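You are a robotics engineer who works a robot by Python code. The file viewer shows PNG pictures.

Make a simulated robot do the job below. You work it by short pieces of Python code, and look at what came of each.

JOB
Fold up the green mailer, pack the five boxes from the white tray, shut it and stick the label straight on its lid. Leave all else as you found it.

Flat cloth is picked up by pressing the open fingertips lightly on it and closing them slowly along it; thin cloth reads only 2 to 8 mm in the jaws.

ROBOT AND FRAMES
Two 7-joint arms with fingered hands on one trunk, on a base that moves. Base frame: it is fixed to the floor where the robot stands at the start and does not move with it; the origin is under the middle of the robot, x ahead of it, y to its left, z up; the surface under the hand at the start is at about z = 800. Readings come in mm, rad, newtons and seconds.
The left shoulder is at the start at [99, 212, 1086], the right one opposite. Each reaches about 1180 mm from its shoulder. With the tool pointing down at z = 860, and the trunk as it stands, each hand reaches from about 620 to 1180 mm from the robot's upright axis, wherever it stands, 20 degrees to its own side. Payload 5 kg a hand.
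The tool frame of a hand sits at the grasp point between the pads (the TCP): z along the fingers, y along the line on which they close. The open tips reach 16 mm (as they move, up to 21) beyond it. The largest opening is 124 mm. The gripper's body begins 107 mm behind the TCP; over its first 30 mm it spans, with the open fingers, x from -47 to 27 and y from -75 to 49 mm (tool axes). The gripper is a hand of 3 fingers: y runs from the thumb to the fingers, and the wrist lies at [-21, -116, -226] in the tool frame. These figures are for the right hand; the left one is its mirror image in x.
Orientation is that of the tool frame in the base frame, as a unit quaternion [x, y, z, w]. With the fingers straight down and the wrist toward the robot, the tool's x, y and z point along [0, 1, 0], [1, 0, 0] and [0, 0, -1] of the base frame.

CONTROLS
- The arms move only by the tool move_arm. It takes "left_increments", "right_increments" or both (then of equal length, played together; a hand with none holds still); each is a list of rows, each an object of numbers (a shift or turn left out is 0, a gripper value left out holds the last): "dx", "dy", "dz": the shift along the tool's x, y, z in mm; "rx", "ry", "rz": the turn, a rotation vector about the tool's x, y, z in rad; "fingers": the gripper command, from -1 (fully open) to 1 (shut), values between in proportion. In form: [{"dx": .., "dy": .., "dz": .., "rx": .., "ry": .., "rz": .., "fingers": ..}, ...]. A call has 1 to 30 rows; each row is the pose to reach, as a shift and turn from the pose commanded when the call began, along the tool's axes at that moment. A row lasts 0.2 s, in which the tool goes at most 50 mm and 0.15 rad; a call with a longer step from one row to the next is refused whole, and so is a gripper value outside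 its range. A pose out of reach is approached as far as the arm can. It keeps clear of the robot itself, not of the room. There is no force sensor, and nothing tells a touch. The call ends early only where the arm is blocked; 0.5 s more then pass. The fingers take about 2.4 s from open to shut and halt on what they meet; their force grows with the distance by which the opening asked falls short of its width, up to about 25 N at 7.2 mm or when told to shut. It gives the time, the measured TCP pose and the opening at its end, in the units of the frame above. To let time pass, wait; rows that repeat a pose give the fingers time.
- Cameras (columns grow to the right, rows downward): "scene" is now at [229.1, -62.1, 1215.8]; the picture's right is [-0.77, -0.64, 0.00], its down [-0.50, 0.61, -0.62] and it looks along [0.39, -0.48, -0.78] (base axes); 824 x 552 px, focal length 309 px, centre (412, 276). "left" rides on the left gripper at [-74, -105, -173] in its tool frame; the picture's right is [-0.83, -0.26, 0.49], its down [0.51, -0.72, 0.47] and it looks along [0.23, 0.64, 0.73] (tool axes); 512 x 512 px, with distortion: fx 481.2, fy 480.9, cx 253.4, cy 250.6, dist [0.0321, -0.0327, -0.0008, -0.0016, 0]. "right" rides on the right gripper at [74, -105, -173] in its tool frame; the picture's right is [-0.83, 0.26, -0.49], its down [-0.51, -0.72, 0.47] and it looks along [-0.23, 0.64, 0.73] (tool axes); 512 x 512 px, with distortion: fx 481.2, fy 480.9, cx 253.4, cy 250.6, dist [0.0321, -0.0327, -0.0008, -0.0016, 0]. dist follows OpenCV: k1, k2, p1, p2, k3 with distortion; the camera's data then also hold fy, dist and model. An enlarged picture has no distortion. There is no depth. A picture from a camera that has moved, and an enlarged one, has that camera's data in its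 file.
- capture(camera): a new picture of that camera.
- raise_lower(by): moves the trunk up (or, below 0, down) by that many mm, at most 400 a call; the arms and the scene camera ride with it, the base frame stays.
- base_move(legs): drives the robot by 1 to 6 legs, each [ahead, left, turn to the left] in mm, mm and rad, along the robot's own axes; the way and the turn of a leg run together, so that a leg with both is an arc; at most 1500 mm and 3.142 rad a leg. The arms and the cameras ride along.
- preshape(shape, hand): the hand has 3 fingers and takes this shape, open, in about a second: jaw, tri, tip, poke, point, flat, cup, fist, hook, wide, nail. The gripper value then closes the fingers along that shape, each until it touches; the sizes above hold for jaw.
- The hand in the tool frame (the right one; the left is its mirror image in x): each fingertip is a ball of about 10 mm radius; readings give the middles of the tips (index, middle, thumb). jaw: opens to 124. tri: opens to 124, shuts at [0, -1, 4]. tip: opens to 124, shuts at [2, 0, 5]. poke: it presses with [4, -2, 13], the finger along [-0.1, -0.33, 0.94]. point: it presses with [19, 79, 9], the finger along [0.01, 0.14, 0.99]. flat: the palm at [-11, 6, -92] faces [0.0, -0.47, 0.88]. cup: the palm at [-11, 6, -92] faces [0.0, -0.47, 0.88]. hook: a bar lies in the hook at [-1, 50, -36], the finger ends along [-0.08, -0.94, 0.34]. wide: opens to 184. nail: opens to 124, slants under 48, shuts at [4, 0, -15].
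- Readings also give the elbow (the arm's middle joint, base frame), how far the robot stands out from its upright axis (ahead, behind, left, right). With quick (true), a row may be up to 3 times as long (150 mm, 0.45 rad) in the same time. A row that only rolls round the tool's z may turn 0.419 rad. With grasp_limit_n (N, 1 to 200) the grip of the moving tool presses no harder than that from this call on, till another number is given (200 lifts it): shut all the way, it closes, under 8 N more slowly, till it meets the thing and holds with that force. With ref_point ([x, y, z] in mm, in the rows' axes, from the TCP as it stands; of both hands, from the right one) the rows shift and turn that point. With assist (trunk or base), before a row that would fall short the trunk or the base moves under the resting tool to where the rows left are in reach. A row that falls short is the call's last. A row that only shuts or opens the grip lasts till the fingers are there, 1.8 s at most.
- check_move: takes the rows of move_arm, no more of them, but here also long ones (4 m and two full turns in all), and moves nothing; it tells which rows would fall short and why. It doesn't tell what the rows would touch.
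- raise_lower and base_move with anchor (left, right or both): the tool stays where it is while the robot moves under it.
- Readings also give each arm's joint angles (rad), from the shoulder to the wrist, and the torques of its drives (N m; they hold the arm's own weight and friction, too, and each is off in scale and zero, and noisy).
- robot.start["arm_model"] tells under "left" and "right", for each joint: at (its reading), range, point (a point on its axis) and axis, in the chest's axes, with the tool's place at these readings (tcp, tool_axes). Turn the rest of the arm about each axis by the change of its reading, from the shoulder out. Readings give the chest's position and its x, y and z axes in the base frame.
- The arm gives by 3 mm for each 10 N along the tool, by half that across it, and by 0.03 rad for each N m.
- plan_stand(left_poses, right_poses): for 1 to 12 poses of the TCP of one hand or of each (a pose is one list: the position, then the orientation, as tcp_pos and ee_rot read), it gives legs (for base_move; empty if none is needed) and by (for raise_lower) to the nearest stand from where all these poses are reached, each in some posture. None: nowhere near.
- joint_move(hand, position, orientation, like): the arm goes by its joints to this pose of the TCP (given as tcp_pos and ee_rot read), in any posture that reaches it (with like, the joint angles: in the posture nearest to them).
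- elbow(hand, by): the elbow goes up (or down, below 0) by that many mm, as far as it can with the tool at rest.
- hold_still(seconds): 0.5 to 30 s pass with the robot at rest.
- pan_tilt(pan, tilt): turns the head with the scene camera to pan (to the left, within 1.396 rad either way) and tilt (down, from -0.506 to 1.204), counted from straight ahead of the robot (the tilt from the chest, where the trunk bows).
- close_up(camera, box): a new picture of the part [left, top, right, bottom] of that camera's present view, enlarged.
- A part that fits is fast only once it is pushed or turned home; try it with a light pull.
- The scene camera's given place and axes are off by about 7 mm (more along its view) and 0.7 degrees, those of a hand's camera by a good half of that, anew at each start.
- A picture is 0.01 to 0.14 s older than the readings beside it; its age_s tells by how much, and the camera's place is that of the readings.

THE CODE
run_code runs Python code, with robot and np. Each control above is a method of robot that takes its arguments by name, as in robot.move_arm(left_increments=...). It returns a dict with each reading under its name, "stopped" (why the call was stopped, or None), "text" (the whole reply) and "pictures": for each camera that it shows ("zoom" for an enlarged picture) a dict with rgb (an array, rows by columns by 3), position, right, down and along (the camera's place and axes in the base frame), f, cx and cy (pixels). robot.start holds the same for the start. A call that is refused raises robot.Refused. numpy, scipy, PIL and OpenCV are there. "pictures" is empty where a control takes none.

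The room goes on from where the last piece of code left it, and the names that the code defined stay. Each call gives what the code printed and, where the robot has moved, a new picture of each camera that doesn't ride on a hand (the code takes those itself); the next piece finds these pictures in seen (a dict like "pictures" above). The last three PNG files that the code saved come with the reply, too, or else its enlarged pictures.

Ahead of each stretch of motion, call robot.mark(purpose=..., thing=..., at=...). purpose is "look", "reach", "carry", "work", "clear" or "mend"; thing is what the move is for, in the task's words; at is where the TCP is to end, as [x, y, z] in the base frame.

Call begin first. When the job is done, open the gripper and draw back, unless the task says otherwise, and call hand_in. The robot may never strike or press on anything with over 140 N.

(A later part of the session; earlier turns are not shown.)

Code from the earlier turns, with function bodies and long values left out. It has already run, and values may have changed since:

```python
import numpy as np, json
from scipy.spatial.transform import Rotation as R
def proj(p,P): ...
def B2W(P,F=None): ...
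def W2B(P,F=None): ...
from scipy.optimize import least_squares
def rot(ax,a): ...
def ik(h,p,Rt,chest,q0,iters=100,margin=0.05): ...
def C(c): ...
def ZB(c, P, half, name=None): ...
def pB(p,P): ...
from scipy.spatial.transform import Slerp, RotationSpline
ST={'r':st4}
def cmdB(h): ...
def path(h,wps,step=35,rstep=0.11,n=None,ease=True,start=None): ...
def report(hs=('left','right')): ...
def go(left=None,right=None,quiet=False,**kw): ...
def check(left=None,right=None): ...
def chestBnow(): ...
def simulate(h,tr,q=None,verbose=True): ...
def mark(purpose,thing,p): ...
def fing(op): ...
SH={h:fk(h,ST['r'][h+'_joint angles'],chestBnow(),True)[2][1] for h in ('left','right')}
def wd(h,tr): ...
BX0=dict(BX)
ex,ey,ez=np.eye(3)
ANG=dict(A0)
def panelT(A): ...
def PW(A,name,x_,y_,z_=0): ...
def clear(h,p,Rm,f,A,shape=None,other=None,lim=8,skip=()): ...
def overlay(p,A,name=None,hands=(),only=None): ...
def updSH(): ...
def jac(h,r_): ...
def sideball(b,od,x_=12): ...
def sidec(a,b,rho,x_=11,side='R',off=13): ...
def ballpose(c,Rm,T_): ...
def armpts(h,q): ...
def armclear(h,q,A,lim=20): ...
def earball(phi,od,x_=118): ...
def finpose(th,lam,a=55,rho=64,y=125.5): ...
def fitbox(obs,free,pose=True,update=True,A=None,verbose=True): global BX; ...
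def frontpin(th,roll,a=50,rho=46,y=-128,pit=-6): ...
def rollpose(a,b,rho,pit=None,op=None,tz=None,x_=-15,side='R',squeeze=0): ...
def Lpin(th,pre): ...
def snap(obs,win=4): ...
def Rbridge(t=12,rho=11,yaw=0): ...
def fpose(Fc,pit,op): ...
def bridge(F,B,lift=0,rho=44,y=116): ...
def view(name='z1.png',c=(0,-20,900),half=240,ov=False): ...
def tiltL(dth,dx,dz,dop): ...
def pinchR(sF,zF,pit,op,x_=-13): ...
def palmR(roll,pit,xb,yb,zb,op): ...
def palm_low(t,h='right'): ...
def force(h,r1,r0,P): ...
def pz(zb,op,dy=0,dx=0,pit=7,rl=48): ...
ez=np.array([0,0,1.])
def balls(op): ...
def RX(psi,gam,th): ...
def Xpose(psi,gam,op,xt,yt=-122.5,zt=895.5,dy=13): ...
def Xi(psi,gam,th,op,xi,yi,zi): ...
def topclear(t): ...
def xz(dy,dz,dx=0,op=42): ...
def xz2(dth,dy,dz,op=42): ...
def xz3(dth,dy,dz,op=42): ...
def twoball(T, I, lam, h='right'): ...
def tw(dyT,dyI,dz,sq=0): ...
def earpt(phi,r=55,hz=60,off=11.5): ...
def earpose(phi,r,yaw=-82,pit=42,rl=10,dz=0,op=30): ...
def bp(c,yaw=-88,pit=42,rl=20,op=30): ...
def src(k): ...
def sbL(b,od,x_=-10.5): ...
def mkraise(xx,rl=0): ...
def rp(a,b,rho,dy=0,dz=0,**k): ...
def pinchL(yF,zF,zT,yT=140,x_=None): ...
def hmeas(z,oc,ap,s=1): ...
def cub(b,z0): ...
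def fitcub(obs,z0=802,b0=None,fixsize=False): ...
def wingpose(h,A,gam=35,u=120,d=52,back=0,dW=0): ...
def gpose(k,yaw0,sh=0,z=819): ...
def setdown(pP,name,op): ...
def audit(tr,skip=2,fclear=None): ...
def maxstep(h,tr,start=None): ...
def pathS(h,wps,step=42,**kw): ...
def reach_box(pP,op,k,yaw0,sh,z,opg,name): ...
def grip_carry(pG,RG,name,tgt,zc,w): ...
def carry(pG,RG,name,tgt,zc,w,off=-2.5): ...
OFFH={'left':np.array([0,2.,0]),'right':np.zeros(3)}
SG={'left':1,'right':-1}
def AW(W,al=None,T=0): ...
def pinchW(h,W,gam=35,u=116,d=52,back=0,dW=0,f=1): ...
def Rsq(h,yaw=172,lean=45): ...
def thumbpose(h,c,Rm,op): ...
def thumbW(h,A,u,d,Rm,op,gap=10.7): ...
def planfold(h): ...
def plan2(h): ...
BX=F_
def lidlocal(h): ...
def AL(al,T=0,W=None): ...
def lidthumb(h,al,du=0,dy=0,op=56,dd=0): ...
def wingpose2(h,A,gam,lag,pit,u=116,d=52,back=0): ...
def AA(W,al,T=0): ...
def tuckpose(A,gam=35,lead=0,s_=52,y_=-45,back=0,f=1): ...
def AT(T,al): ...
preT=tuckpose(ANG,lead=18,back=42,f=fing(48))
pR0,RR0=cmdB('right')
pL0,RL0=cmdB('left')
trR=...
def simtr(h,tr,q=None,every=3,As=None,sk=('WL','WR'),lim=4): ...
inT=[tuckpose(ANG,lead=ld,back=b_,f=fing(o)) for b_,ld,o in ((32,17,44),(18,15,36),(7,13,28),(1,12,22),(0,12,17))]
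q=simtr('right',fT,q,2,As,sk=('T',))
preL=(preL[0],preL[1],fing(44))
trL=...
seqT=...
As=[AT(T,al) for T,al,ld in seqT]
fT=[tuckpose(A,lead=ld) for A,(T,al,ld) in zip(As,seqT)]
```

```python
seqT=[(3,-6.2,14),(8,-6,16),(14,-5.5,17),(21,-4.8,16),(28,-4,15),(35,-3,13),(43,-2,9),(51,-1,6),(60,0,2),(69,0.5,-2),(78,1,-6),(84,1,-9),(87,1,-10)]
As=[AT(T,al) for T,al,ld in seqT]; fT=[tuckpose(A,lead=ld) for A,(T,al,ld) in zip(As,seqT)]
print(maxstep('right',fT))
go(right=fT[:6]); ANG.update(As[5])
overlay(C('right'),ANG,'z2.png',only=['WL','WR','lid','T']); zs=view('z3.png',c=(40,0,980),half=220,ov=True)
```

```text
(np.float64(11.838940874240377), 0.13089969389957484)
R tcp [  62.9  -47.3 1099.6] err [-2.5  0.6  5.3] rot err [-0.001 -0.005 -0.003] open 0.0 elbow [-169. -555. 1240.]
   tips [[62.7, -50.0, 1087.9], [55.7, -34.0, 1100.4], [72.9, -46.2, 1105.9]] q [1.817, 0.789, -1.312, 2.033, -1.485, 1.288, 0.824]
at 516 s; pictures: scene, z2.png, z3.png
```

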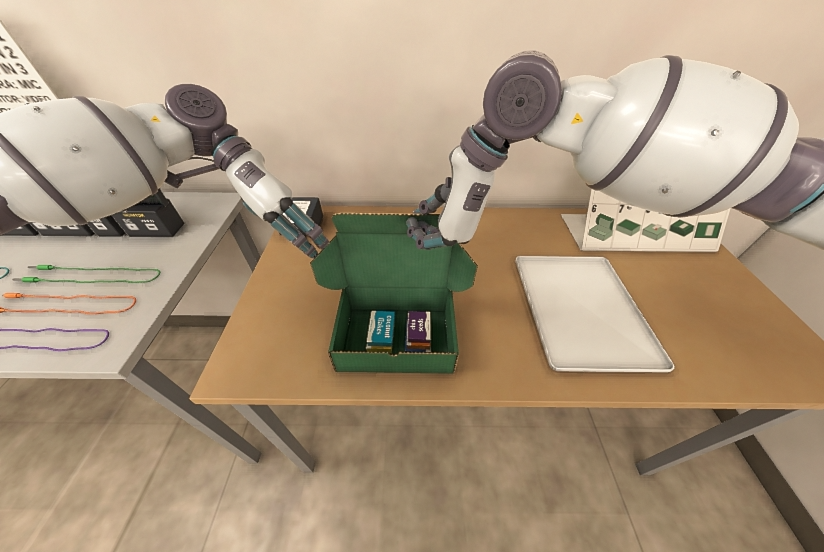

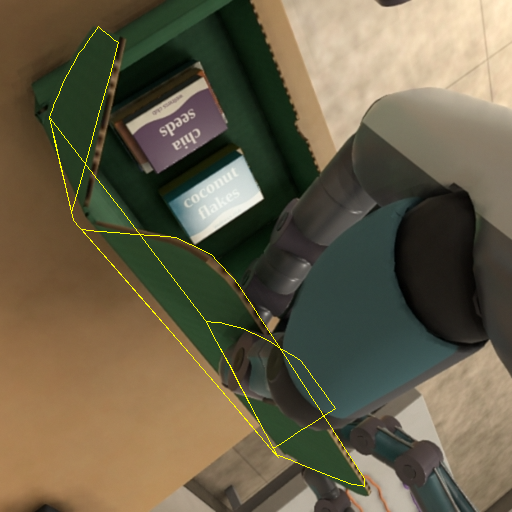

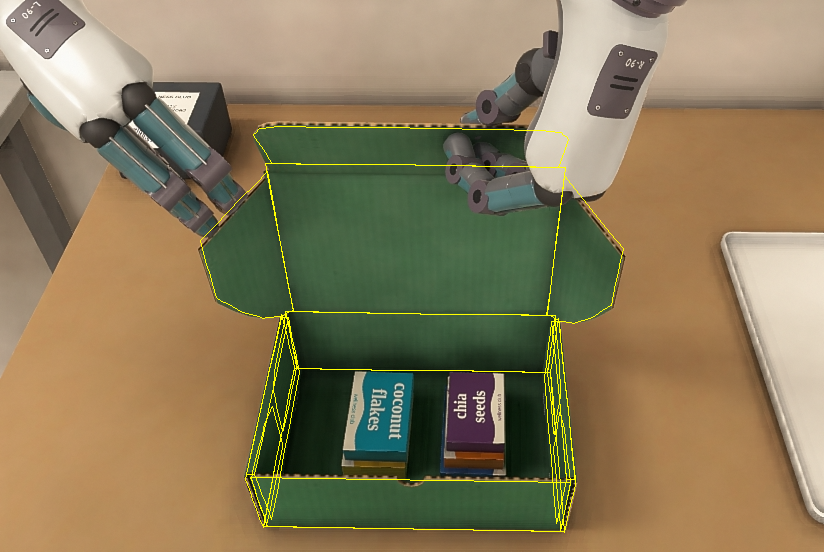

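```python
go(right=fT[6:]); ANG.update(As[-1])
overlay(C('right'),ANG,'z2.png',only=['WL','WR','lid','T']); zs=view('z3.png',c=(40,0,980),half=220,ov=True)
A1=dict(ANG,B=85.5,lid=-1,T=46)
preR=wingpose2('right',A1,24,5,8,back=44); preR=(preR[0],preR[1],fing(44))
p0,R0=cmdB('right'); sl=Slerp([0,1],R.from_matrix([R0,preR[1]]))
w1=tuckpose(AT(72,0),lead=-2,back=4,f=fing(22)); w2=tuckpose(AT(60,-1),lead=2,back=40,f=fing(44))
trR=pathS('right',[w1,w2,(np.array([5,-140,1112.]),sl(0.5).as_matrix(),fing(44)),(preR[0]+[-12,-12,22],sl(0.9).as_matrix(),fing(44)),preR],step=28)
simtr('right',trR,None,3,[AT(max(46,80-8*i),-1) for i in range(len(trR))],sk=(),lim=5); print(preR[0])
```

```text
R tcp [  23.6  -47.6 1054.5] err [-3.   0.3  4.8] rot err [ 0.002 -0.011  0.003] open 0.1 elbow [-221. -597. 1191.]
   tips [[30.4, -50.4, 1046.0], [16.7, -31.7, 1047.6], [26.9, -45.4, 1063.2]] q [1.653, 0.901, -1.449, 2.393, -2.368, 1.089, 1.058]
r 0 [ 1.67  0.9  -1.45  2.37 -2.3   1.09  1.04] 0.0 {'t2-T': -6}
r 1 [ 1.71  0.9  -1.43  2.35 -2.18  1.1   1.01] 0.0 {'t2-T': -2}
r 2 [ 1.74  0.9  -1.41  2.33 -2.05  1.11  0.99] 0.0 {'t2-T': 3}
r 3 [ 1.78  0.92 -1.39  2.33 -1.91  1.14  0.97] 0.0 {}
r 6 [ 1.82  0.97 -1.33  2.28 -1.64  1.19  1.05] 0.0 {}
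r 9 [ 1.83  1.01 -1.29  2.21 -1.42  1.23  1.19] 0.0 {}
r 12 [ 1.82  1.02 -1.28  2.08 -1.21  1.27  1.27] 0.0 {}
r 15 [ 1.77  0.99 -1.29  1.9  -1.02  1.32  1.32] 0.0 {}
r 18 [ 1.72  0.93 -1.31  1.73 -0.88  1.33  1.4 ] 0.001 {}
r 19 [ 1.71  0.92 -1.31  1.71 -0.86  1.33  1.41] 0.0 {}
[  53.02356405 -165.45381849 1047.2203915 ]
at 518 s; pictures: scene, z2.png, z3.png
```

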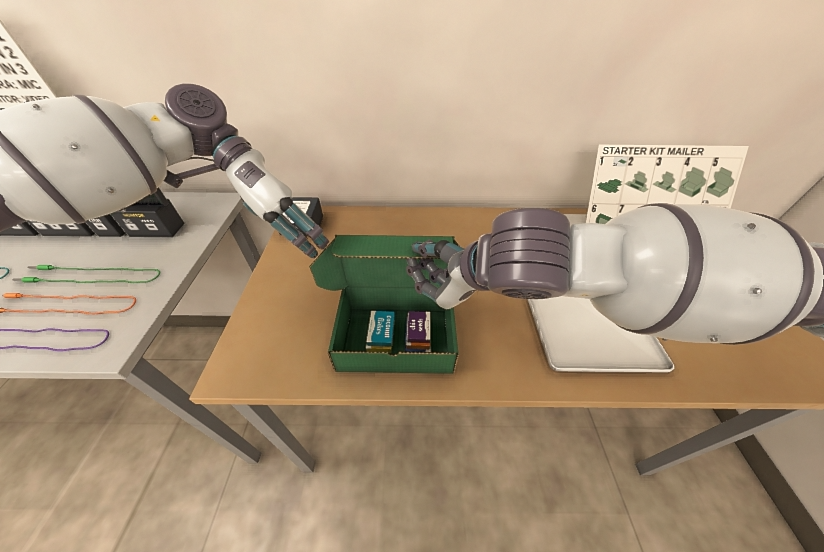

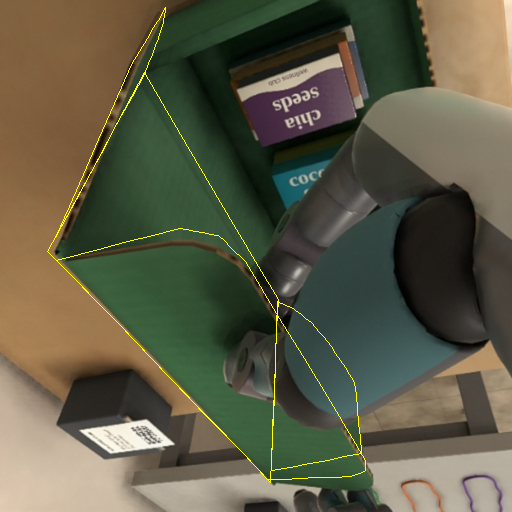

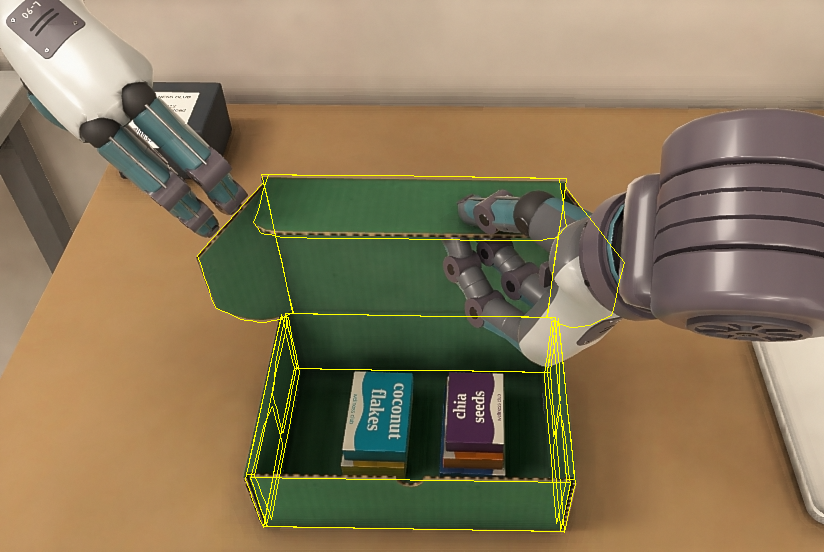

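```python
mark('reach','right wing of the mailer lid',preR[0])
go(right=trR); ANG.update(A1)
overlay(C('right'),ANG,'z2.png',only=['WL','WR','lid','T']); overlay(C('left'),ANG,'z1.png',only=['WL','WR','lid','T']); zs=view('z3.png',c=(30,0,960),half=200)
print(pB(zs,np.array([PW(ANG,'WL',299,189),PW(ANG,'WR',299,-189),PW(ANG,'lid',332.5,117.8),PW(ANG,'T',406,90)])).round(0))
```

```text
R tcp [  53.1 -165.4 1050. ] err [0.1 0.1 2.8] rot err [-0.002 -0.001 -0.   ] open 44.3 elbow [-220. -603. 1212.]
   tips [[26.2, -146.1, 1048.6], [43.4, -131.4, 1057.9], [75.6, -187.6, 1039.7]] q [1.7, 0.916, -1.297, 1.714, -0.873, 1.335, 1.421]
[[178. 197.]
 [646. 205.]
 [251. 113.]
 [266.  89.]]
at 523 s; pictures: scene, z2.png, z1.png, z3.png
```

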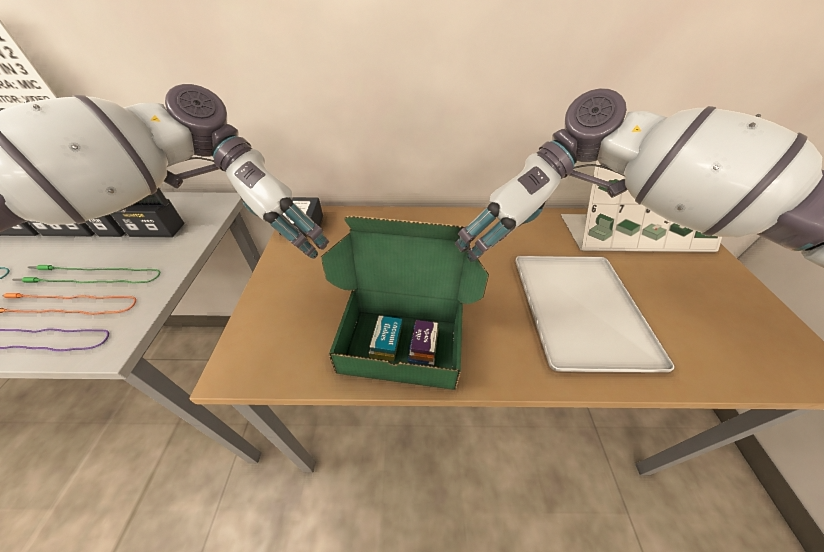

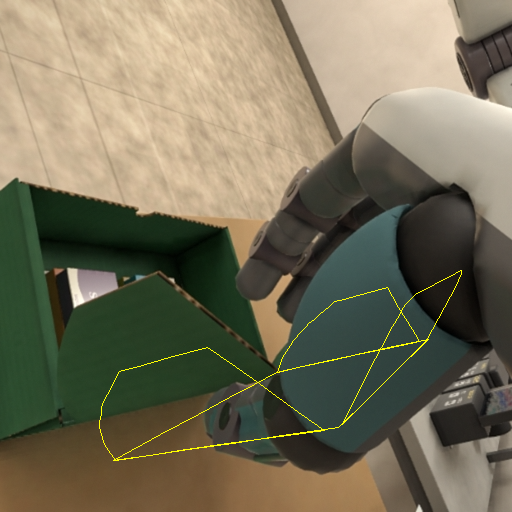

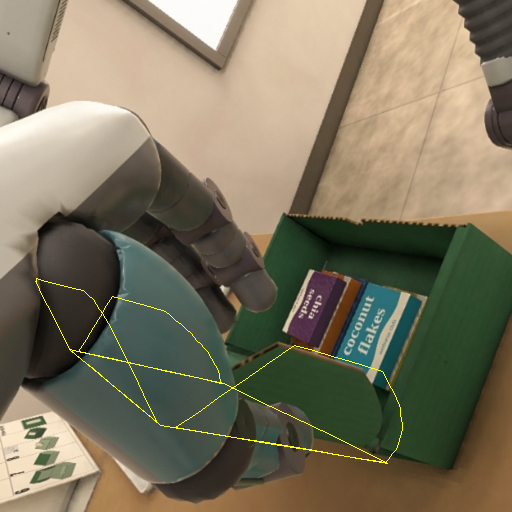

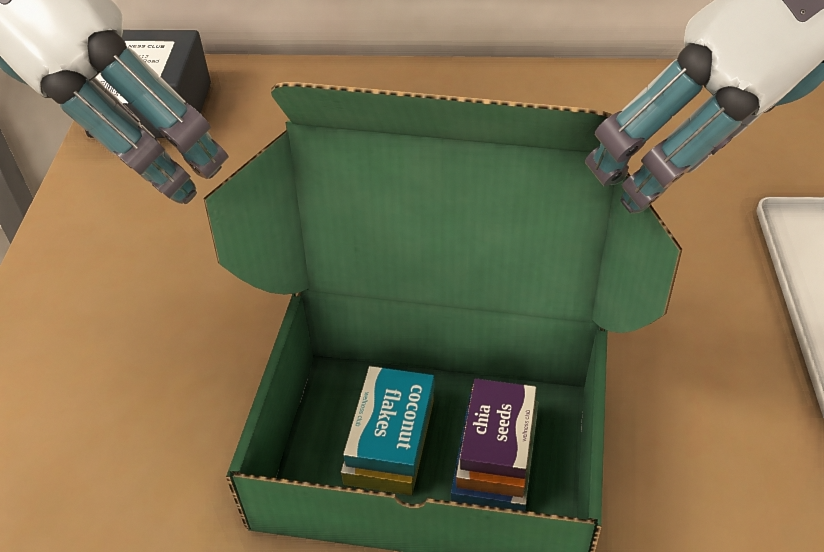

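```python
zs=view('z3.png',c=(0,-15,930),half=215)
```

```text
at 523 s; pictures: z3.png
```

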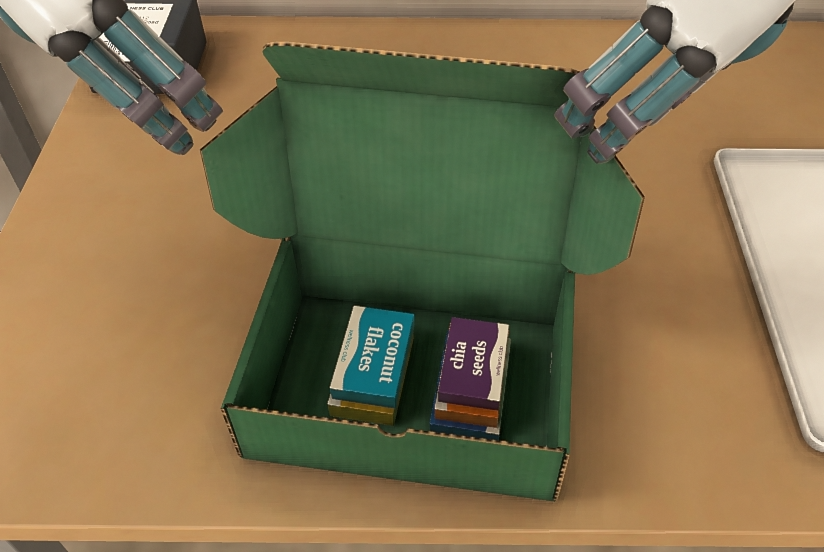

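```python
obs=[(zs,'SL',(-85.3,209.5),(222,409)),(zs,'SR',(-85.3,-209.5),(568,455)),(zs,'SL',(-85.3,128.5),(241,457)),(zs,'SR',(-85.3,-128.5),(556,500)),
(zs,'WL',(299,189),(201,150)),(zs,'WR',(299,-189),(643,198)),(zs,'WL',(237.7,189),(213,209)),(zs,'WR',(237.7,-189),(629,258)),(zs,'lid',(332.5,117.8),(277,79)),(zs,'T',(406,90),(287,43))]
fitbox(obs,['lid','WL','WR','T']); updSH(); print(SH)
overlay(zs,ANG,'z3.png'); overlay(C('right'),ANG,'z2.png',only=['WL','WR','lid','T']); overlay(C('left'),ANG,'z1.png',only=['WL','WR','lid','T'])
trs={}
for h in SG:
    f=fing; wp=lambda b_,o,lag=3,pit=5:(*wingpose2(h,ANG,24,lag,pit,back=b_)[:2],fing(o))
    trs[h]=pathS(h,[wp(36,44),wp(18,36)],step=14,rstep=0.06,ease=False)+[wp(8,28),wp(2,22),wp(0,17)]
    simtr(h,trs[h],None,4,None,sk=(),lim=3)
```

```text
pose [-19.  -12.1] -7.29 from start [-25.3  11.7] -7.79 {'lid': 0.2, 'WL': 49.2, 'WR': 52.6, 'T': 36.9} res [1.2 0.9 0.8 1.2 1.1 0.4 1.  0.5 1.5 0.2]
{'left': array([-539.47111259,  120.94412071, 1286.69727095]), 'right': array([-480.88129529, -298.38247212, 1286.65423242])}
l 0 [ 1.78  0.94 -1.4   1.63 -0.8   1.45  1.24] 0.001 {}
l 4 [ 1.76  0.9  -1.42  1.63 -0.86  1.43  1.19] 0.0 {}
l 6 [ 1.75  0.89 -1.43  1.62 -0.86  1.42  1.18] 0.0 {}
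r 0 [ 1.69  0.97 -1.3   1.79 -0.9   1.28  1.47] 0.0 {}
r 4 [ 1.67  1.04 -1.33  1.92 -1.    1.13  1.57] 0.001 {}
r 7 [ 1.65  1.02 -1.34  1.9  -1.01  1.11  1.56] 0.0 {}
at 523 s; pictures: z3.png, z2.png, z1.png
```

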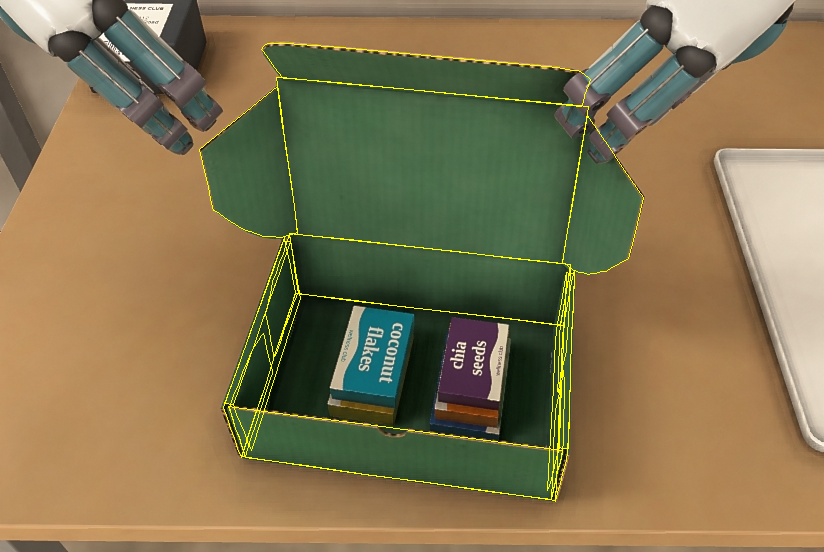

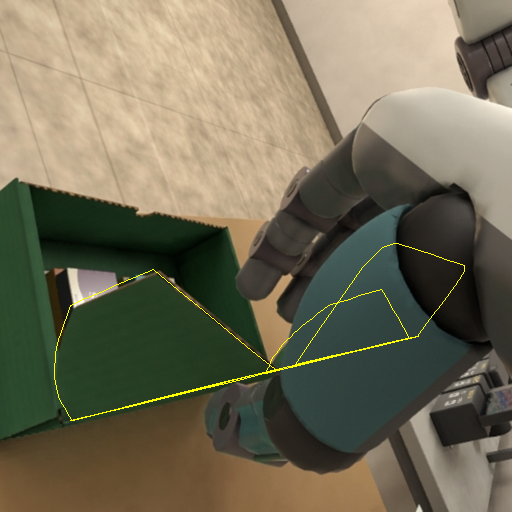

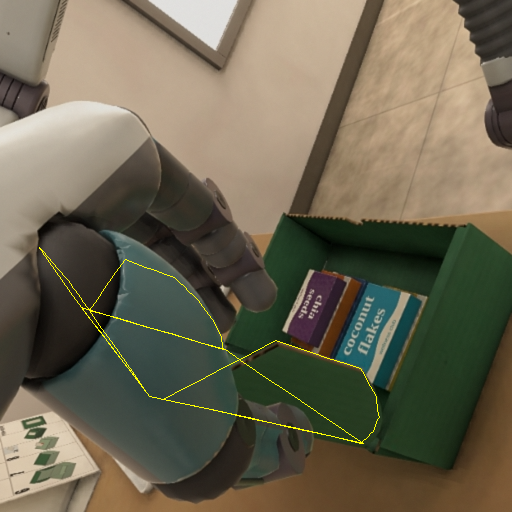

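```python
mark('reach','wings of the mailer lid',trs['right'][-1][0])
n=len(trs['right']); trs['left']=[trs['left'][0]]*(n-len(trs['left']))+trs['left']
go(left=trs['left'],right=trs['right'],quiet=True)
go(left=[(*trs['left'][-1][:2],1)],right=[(*trs['right'][-1][:2],1)],grasp_limit_n=200)
overlay(C('right'),ANG,'z2.png',only=['WL','WR','lid','T']); overlay(C('left'),ANG,'z1.png',only=['WL','WR','lid','T']); view('z3.png',c=(0,0,930),half=215,ov=True)
FC=dict(BX); FT=dict(o=B2W(np.array([15,18,0.]),BX0)[:2],a=BX0['a']+np.radians(0.3))
def inF(t,k):
    F=dict(o=FC['o']+(FT['o']-FC['o'])*k,a=FC['a']+(FT['a']-FC['a'])*k)
    return (W2B(B2W(t[0],F)),rot(ez,F['a']-BX['a'])@t[1],t[2])
Aw0=dict(ANG)
def plan3(h):
    tr=[]
    for k in (0.05,0.15,0.28,0.42,0.56,0.7,0.83,0.94,1):
        A=dict(Aw0,WL=Aw0['WL']+(93-Aw0['WL'])*k,WR=Aw0['WR']+(93-Aw0['WR'])*k,lid=Aw0['lid']-1*k)
        tr.append(inF(wingpose2(h,A,24-2*k,3+13*k,5+15*k),k))
    return tr,A
for h in SG:
    tr,A=plan3(h); q=simulate(h,tr); print(maxstep(h,tr))
    for al in (10,25,36,46):
        t=inF(wingpose2(h,AA(94,al),22,16,20+al*0.13),1); q=simulate(h,path(h,[t],start=tr[-1]),q); tr=[t]
```

```text
L tcp [  58.9  154.1 1003.7] err [ 0.7  0.  -2.1] rot err [-0.003  0.008 -0.   ] open 0.0 elbow [-272.  512. 1219.]
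   tips [[48.6, 152.7, 997.0], [65.5, 138.2, 1005.6], [66.2, 160.7, 999.7]] q [1.74, 0.887, -1.419, 1.616, -0.86, 1.431, 1.185]
R tcp [  54.2 -149.4 1009.1] err [-2.   0.2  3.2] rot err [-0.005  0.001 -0.002] open 0.0 elbow [-161. -648. 1213.]
   tips [[45.8, -150.7, 1002.9], [65.2, -135.0, 1011.5], [63.8, -158.7, 1004.8]] q [1.662, 1.026, -1.349, 1.909, -1.011, 1.105, 1.567]
left sim worst 0.0009 q [ 1.66  1.02 -1.4   1.76 -0.79  0.95  1.57] elbow [-327.  544. 1207.] wrist [  57.  326. 1175.]
(np.float64(4.163072529945777), 0.08886410957924218)
left sim worst 0.0008 q [ 1.57  1.15 -1.38  1.98 -0.89  0.72  1.4 ] elbow [-386.  568. 1204.] wrist [ -25.  317. 1153.]
left sim worst 0.0008 q [ 1.43  1.23 -1.35  2.1  -0.9   0.53  1.11] elbow [-431.  579. 1193.] wrist [ -86.  313. 1113.]
left sim worst 0.0 q [ 1.27  1.26 -1.29  2.14 -0.84  0.42  0.79] elbow [-458.  582. 1179.] wrist [-122.  312. 1075.]
left sim worst 0.0 q [ 1.07  1.26 -1.17  2.15 -0.72  0.36  0.44] elbow [-480.  579. 1156.] wrist [-148.  312. 1036.]
right sim worst 0.0005 q [ 1.6   0.95 -1.32  1.78 -0.9   0.93  1.68] elbow [-142. -622. 1184.] wrist [ 144. -283. 1175.]
(np.float64(10.297638413590473), 0.04746547817799257)
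right sim worst 0.0009 q [ 1.51  1.06 -1.31  2.   -1.03  0.7   1.55] elbow [-187. -662. 1179.] wrist [  62. -297. 1153.]
right sim worst 0.0006 q [ 1.38  1.14 -1.29  2.12 -1.1   0.5   1.31] elbow [-226. -687. 1167.] wrist [   3. -311. 1113.]
right sim worst 0.0001 q [ 1.25  1.17 -1.26  2.16 -1.1   0.38  1.05] elbow [-251. -697. 1151.] wrist [ -32. -320. 1075.]
right sim worst 0.0001 q [ 1.08  1.17 -1.16  2.17 -1.02  0.31  0.73] elbow [-276. -701. 1126.] wrist [ -57. -326. 1036.]
at 527 s; pictures: scene, z2.png, z1.png, z3.png
```

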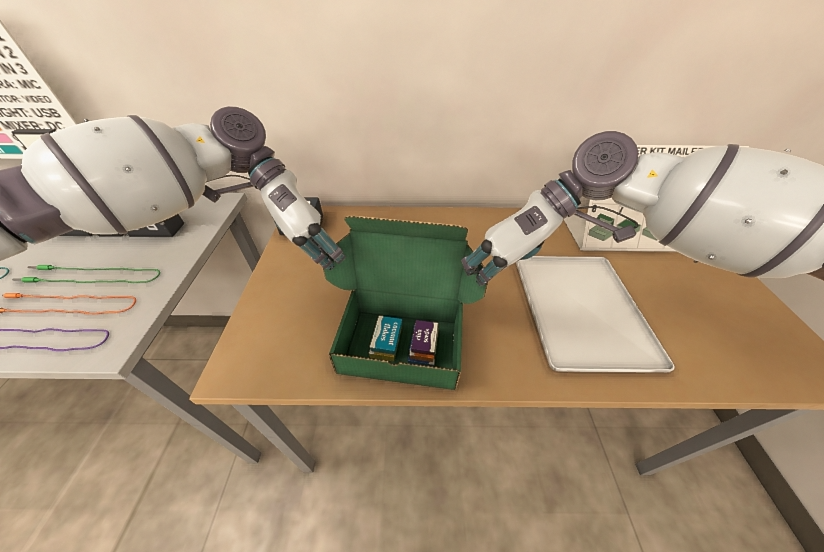

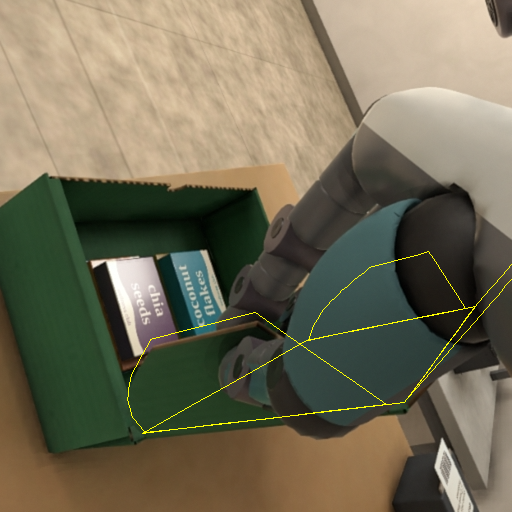

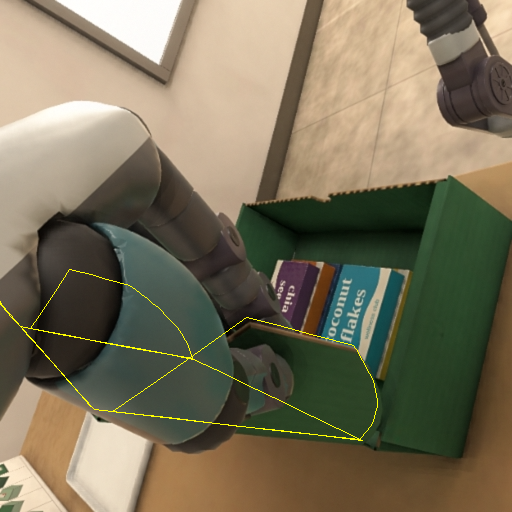

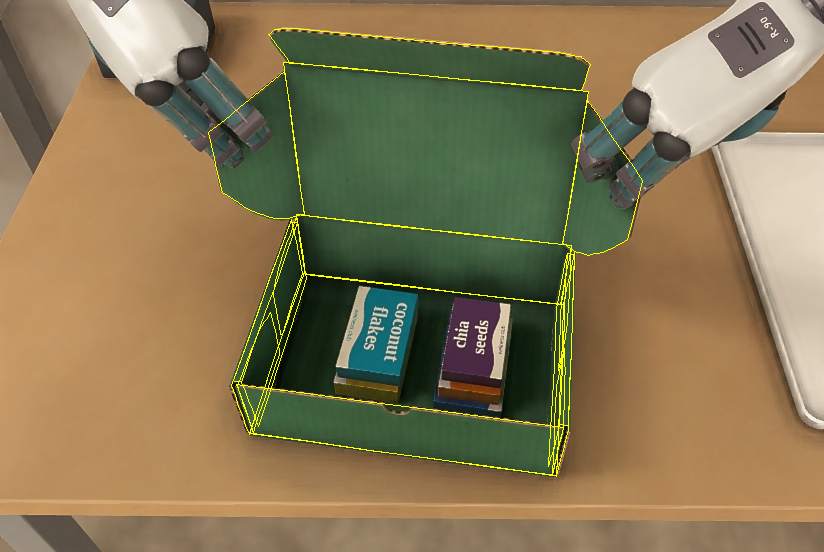

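```python
trs={h:plan3(h)[0] for h in SG}; A=plan3('left')[1]
mark('work','fold the wings of the mailer lid in',trs['right'][-1][0])
go(left=trs['left'],right=trs['right'])
BX=dict(FT); ANG.update(A); updSH(); report(['left','right'])
overlay(C('right'),ANG,'z2.png',only=['WL','WR','lid','T']); overlay(C('left'),ANG,'z1.png',only=['WL','WR','lid','T']); zs=view('z3.png',c=(0,0,930),half=215,ov=True)
```

```text
L tcp [  71.2  137.2 1009. ] err [0.7 2.5 1.3] rot err [0.002 0.006 0.002] open 0.0 elbow [-326.  544. 1208.]
   tips [[62.0, 129.0, 1004.9], [85.8, 128.1, 1011.3], [72.4, 144.9, 1003.1]] q [1.653, 1.019, -1.388, 1.759, -0.798, 0.96, 1.58]
R tcp [ 103.5  -97.7 1011.9] err [ 0.3 -1.9  4.2] rot err [-0.016 -0.003 -0.006] open 0.0 elbow [-141. -621. 1189.]
   tips [[96.3, -91.0, 1008.5], [116.6, -89.3, 1013.2], [107.9, -108.5, 1005.6]] q [1.609, 0.949, -1.316, 1.791, -0.915, 0.93, 1.705]
L tcp [  49.5  119.7 1009. ] err [1.  2.4 1.3] rot err [0.003 0.005 0.002] open 0.0 elbow [-287.  578. 1208.]
   tips [[39.3, 113.0, 1004.9], [62.7, 108.7, 1011.3], [51.7, 127.3, 1003.1]] q [1.653, 1.019, -1.388, 1.759, -0.798, 0.96, 1.58]
R tcp [  48.4 -117.3 1011.9] err [-0.  -1.9  4.2] rot err [-0.016 -0.    -0.006] open 0.0 elbow [-267. -601. 1189.]
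   tips [[42.2, -109.7, 1008.5], [62.5, -110.8, 1013.2], [51.3, -128.6, 1005.6]] q [1.609, 0.949, -1.316, 1.791, -0.915, 0.93, 1.705]
at 529 s; pictures: scene, z2.png, z1.png, z3.png
```

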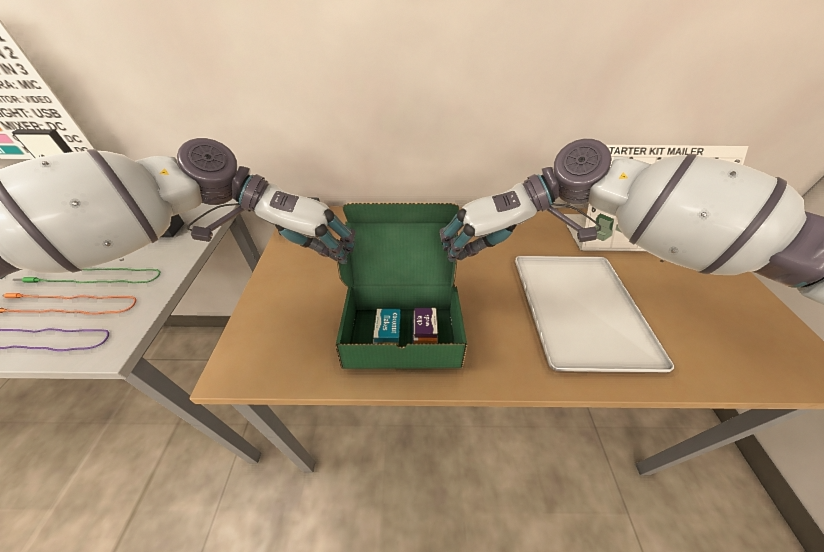

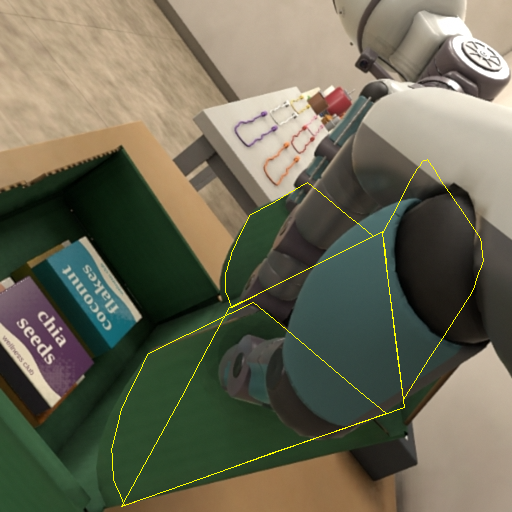

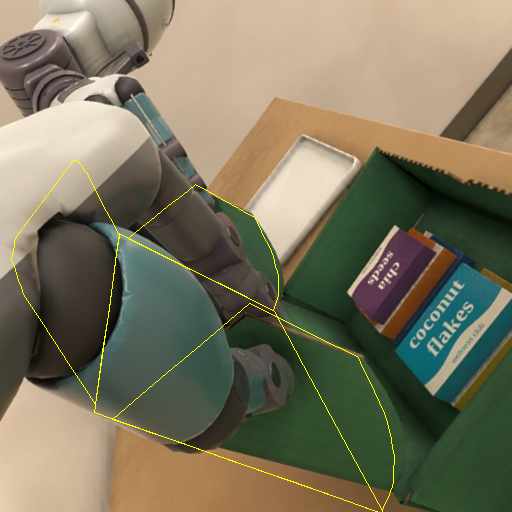

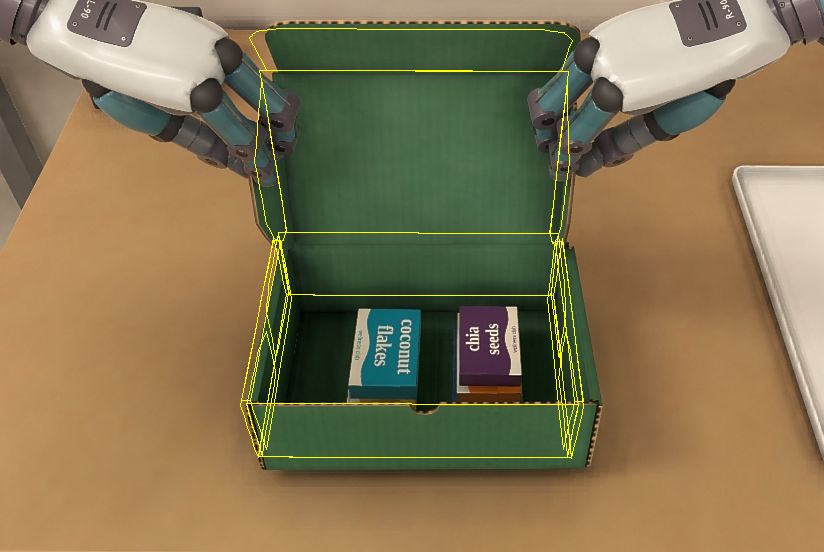

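```python
zs=view('z3.png',c=(-20,-5,870),half=140)
def fit6(obs,free,A=None,x0=None):
    A=dict(A or ANG)
    def res(x_):
        T=panelT(dict(A,**dict(zip(free,x_[4:])))); Q=rot(ey,np.radians(x_[3])); pv=np.array([85.,0,800]); Z=rot(ez,np.radians(x_[2])); out=[]
        for p,k,xy,uv in obs:
            P=(T[k]@np.array([xy[0],xy[1],0,1.]))[:3]; P=Z@(pv+Q@(P-pv))+[x_[0],x_[1],0]; W=B2W(P); sc=((W-p['position'])@p['along'])/p['f']
            out+=list((proj(p,W)[0]-uv)*sc)
        return np.r_[out,(x_[4:]-[A[k] for k in free])*0.01]
    s=least_squares(res,np.r_[0,0,0,3,[A[k] for k in free]],loss='soft_l1',f_scale=1.5); print(s.x.round(1),np.linalg.norm(s.fun[:2*len(obs)].reshape(-1,2),axis=1).round(1)); return s.x
```

```text
at 529 s; pictures: z3.png
```

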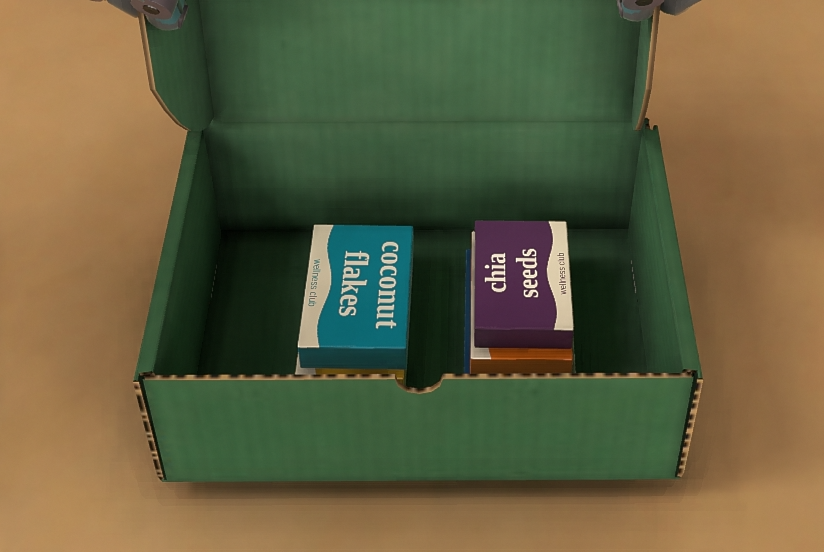

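```python
zs0=view('z2.png',c=(0,0,930),half=215)
obs=[(zs,'SL',(-85.3,209.5),(136,381)),(zs,'SR',(-85.3,-209.5),(700,380)),(zs,'SL',(-85.3,128.5),(162,479)),(zs,'SR',(-85.3,-128.5),(680,476)),(zs,'SR',(85.3,-209.5),(656,127)),
(zs,'base',(83,-120.5),(629,229)),(zs,'WL',(237.7,189),(152,87)),(zs,'WR',(237.7,-189),(650,86)),(zs0,'T',(406,90),(290,22)),(zs0,'T',(406,-90),(550,22)),(zs0,'lid',(332.5,117.8),(272,72))]
x6=fit6(obs,['lid','WL','WR','T'])
```

```text
[-18.4  -8.6   0.5   5.5  -1.2  81.1  95.2  39.1] [0.2 0.9 1.  1.  1.  0.5 0.3 0.5 0.8 1.9 2. ]
at 529 s; pictures: z2.png
```

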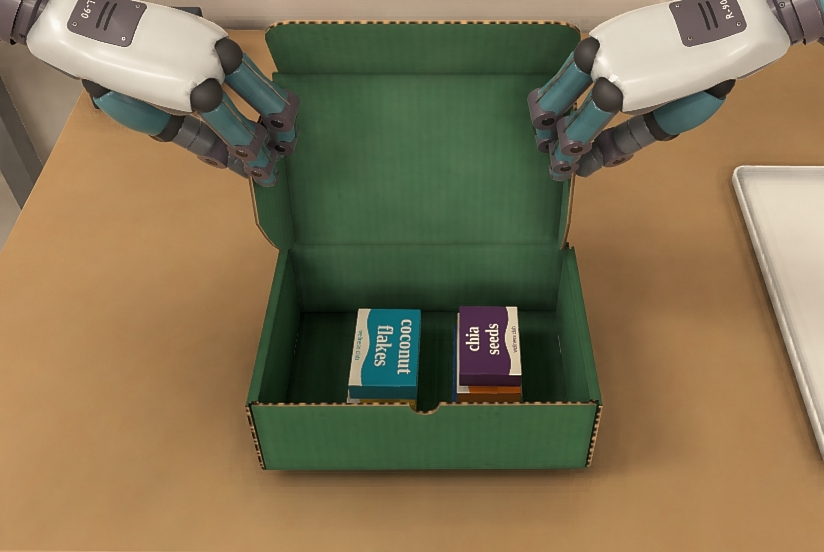

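```python
BX=dict(o=B2W(np.array([x6[0],x6[1],0.]))[:2],a=BX['a']+np.radians(x6[2])); ANG.update(lid=x6[4],WL=x6[5],WR=x6[6],T=x6[7]); updSH()
Q=rot(ey,np.radians(x6[3])); pv=np.array([85.,0,800]); UD={}
for h in SG:
    p,Rm=cmdB(h); c=p-OFFH[h]+Rm@np.array([0,-2,5.]); c=pv+Q.T@(c-pv); T=panelT(ANG)['WL' if h=='left' else 'WR']; l=(c-T[:3,3])@T[:3,:3]
    UD[h]=(l[0]-166,abs(l[1])-117.8); print(h,np.round(UD[h],1),round(l[2],1))
def wp4(h,al,Wc=101,du=-1):
    return wingpose2(h,AA(Wc,al,39),22-max(0,al)*0.08,16+(Wc-93),20+max(0,al)*0.13,u=UD[h][0]+du,d=UD[h][1])
trs={h:pathS(h,[wp4(h,-4,98,0),wp4(h,4,100),wp4(h,12,101)],step=9,rstep=0.05) for h in SG}
n=max(len(t) for t in trs.values()); trs={h:path(h,[wp4(h,-4,98,0),wp4(h,4,100),wp4(h,12,101)],step=9,rstep=0.05,n=n) for h in SG}
print(n,[maxstep(h,trs[h]) for h in SG])
mark('work','swing the mailer lid down with its wings in',wp4('right',46)[0])
go(left=trs['left'],right=trs['right']); ANG.update(AA(95,12,39))
zs=view('z3.png',c=(0,0,920),half=200,ov=True); zs1=view('z2.png',c=(0,0,870),half=140)
```

```text
left [113.2  52.7] 2.8
right [112.8  55.1] 5.8
10 [(np.float64(9.008389228220793), 0.046901994300849625), (np.float64(8.4062704832415), 0.04530897901066421)]
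L tcp [  8.3 114.2 987.3] err [0.6 4.  1.3] rot err [ 0.012 -0.007  0.019] open 0.0 elbow [-326.  627. 1206.]
   tips [[1.9, 104.0, 983.2], [21.6, 105.0, 994.2], [13.6, 121.7, 981.8]] q [1.583, 1.168, -1.419, 2.054, -0.951, 0.649, 1.449]
R tcp [   6.  -111.7  990.5] err [ 0.6 -4.   5.3] rot err [-0.007 -0.01  -0.018] open 0.0 elbow [-322. -634. 1179.]
   tips [[-3.5, -105.4, 982.7], [19.0, -105.3, 996.0], [11.8, -123.7, 985.1]] q [1.494, 1.105, -1.299, 2.061, -1.061, 0.677, 1.552]
at 532 s; pictures: scene, z3.png, z2.png
```

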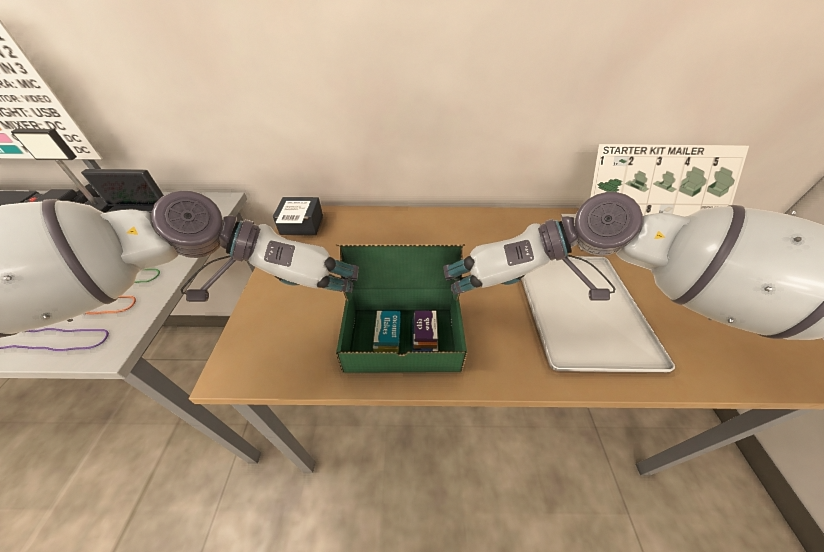

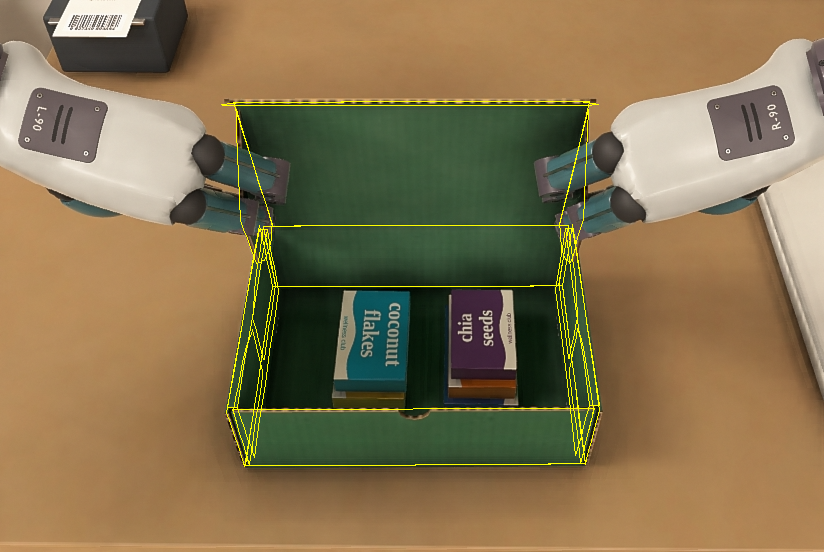

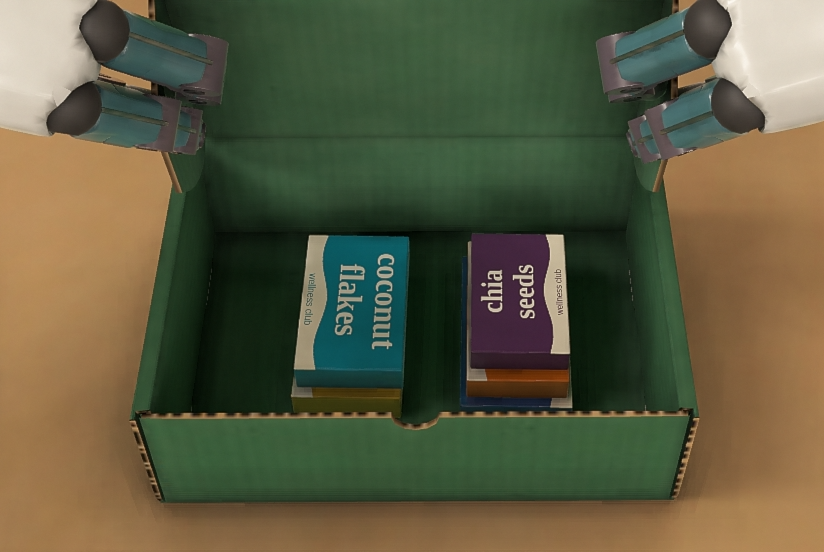

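```python
za=ZB('scene',(20,118,925),55); zb=ZB('scene',(20,-118,925),55)
overlay(za,ANG,'z1.png',only=['WL','sL']); overlay(zb,ANG,'z2.png',only=['WR','sR'])
overlay(C('left'),ANG,'z3.png',only=['WL','WR','sL','sR'])
```

```text
at 532 s; pictures: z1.png, z2.png, z3.png
```

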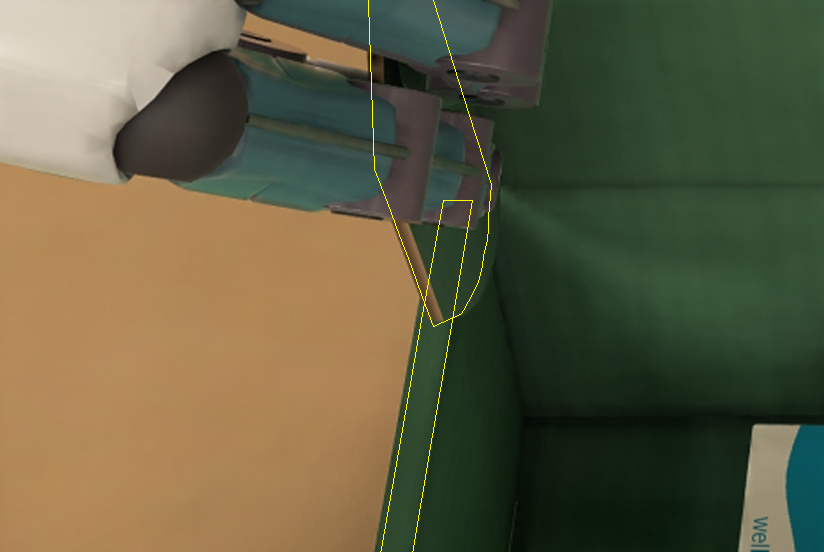

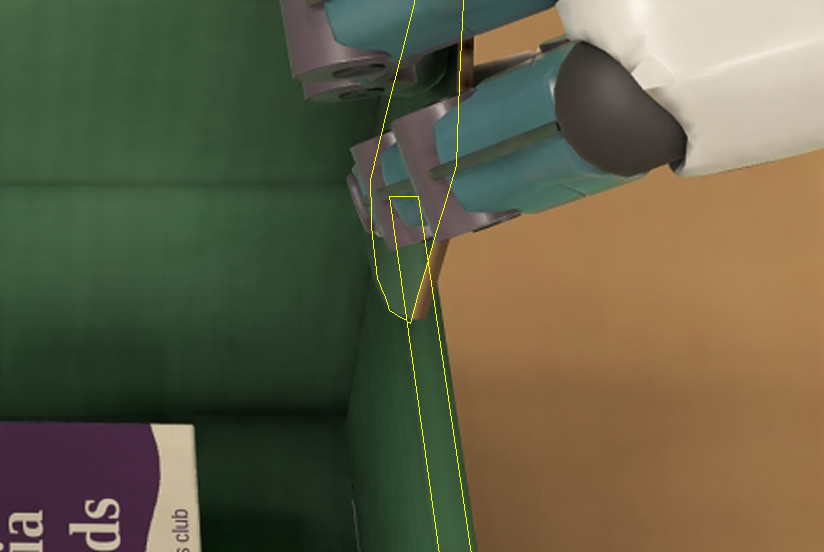

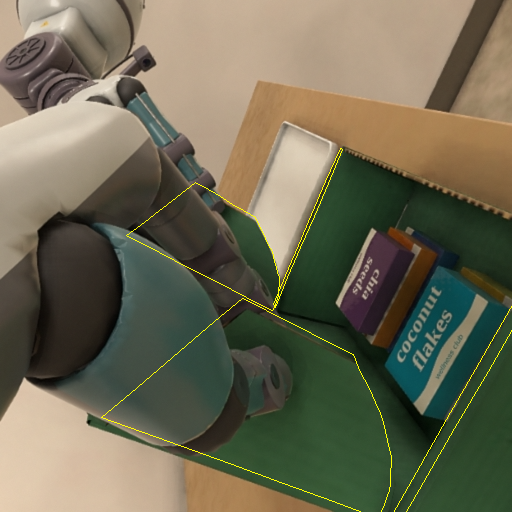

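```python
def wp5(h,al): 
    t=wp4(h,al,101,-1); return (t[0]+[0,0.7,0],t[1],1)
trs={h:[wp5(h,al) for al in (14,18,22,26,29.5,32)] for h in SG}
go(left=trs['left'],right=trs['right']); ANG.update(AA(95,32,39))
zs=view('z3.png',c=(0,0,920),half=200,ov=True)
overlay(C('left'),ANG,'z1.png',only=['WL','WR','sL','sR']); overlay(C('right'),ANG,'z2.png',only=['WL','WR','sL','sR'])
r=check(left=[wp5('left',al) for al in (35,39,43,47)],right=[wp5('right',al) for al in (35,39,43,47)])
```

```text
L tcp [-22.4 116.6 954.1] err [0.6 5.6 0.4] rot err [ 0.005 -0.008  0.026] open 0.0 elbow [-376.  645. 1192.]
   tips [[-27.4, 106.4, 948.4], [-12.2, 107.4, 965.0], [-14.7, 125.2, 951.0]] q [1.396, 1.255, -1.386, 2.182, -0.997, 0.41, 1.091]
R tcp [ -27.1 -108.9  955.6] err [-2.3 -1.7  3.5] rot err [-0.004 -0.003 -0.025] open 0.6 elbow [-373. -654. 1170.]
   tips [[-31.2, -101.2, 949.0], [-16.5, -102.4, 964.9], [-19.2, -119.5, 953.6]] q [1.34, 1.19, -1.314, 2.194, -1.161, 0.424, 1.251]
check 4 every row is in reach
left fingertips at the last pose, as now bent (base frame): [[437.0, -217.0, 916.0], [448.0, -221.0, 936.0], [455.0, -205.0, 922.0]]
right fingertips at the last pose, as now bent (base frame): [[372.0, -407.0, 916.0], [382.0, -411.0, 935.0], [377.0, -427.0, 923.0]]
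at 534 s; pictures: scene, z3.png, z1.png, z2.png
```

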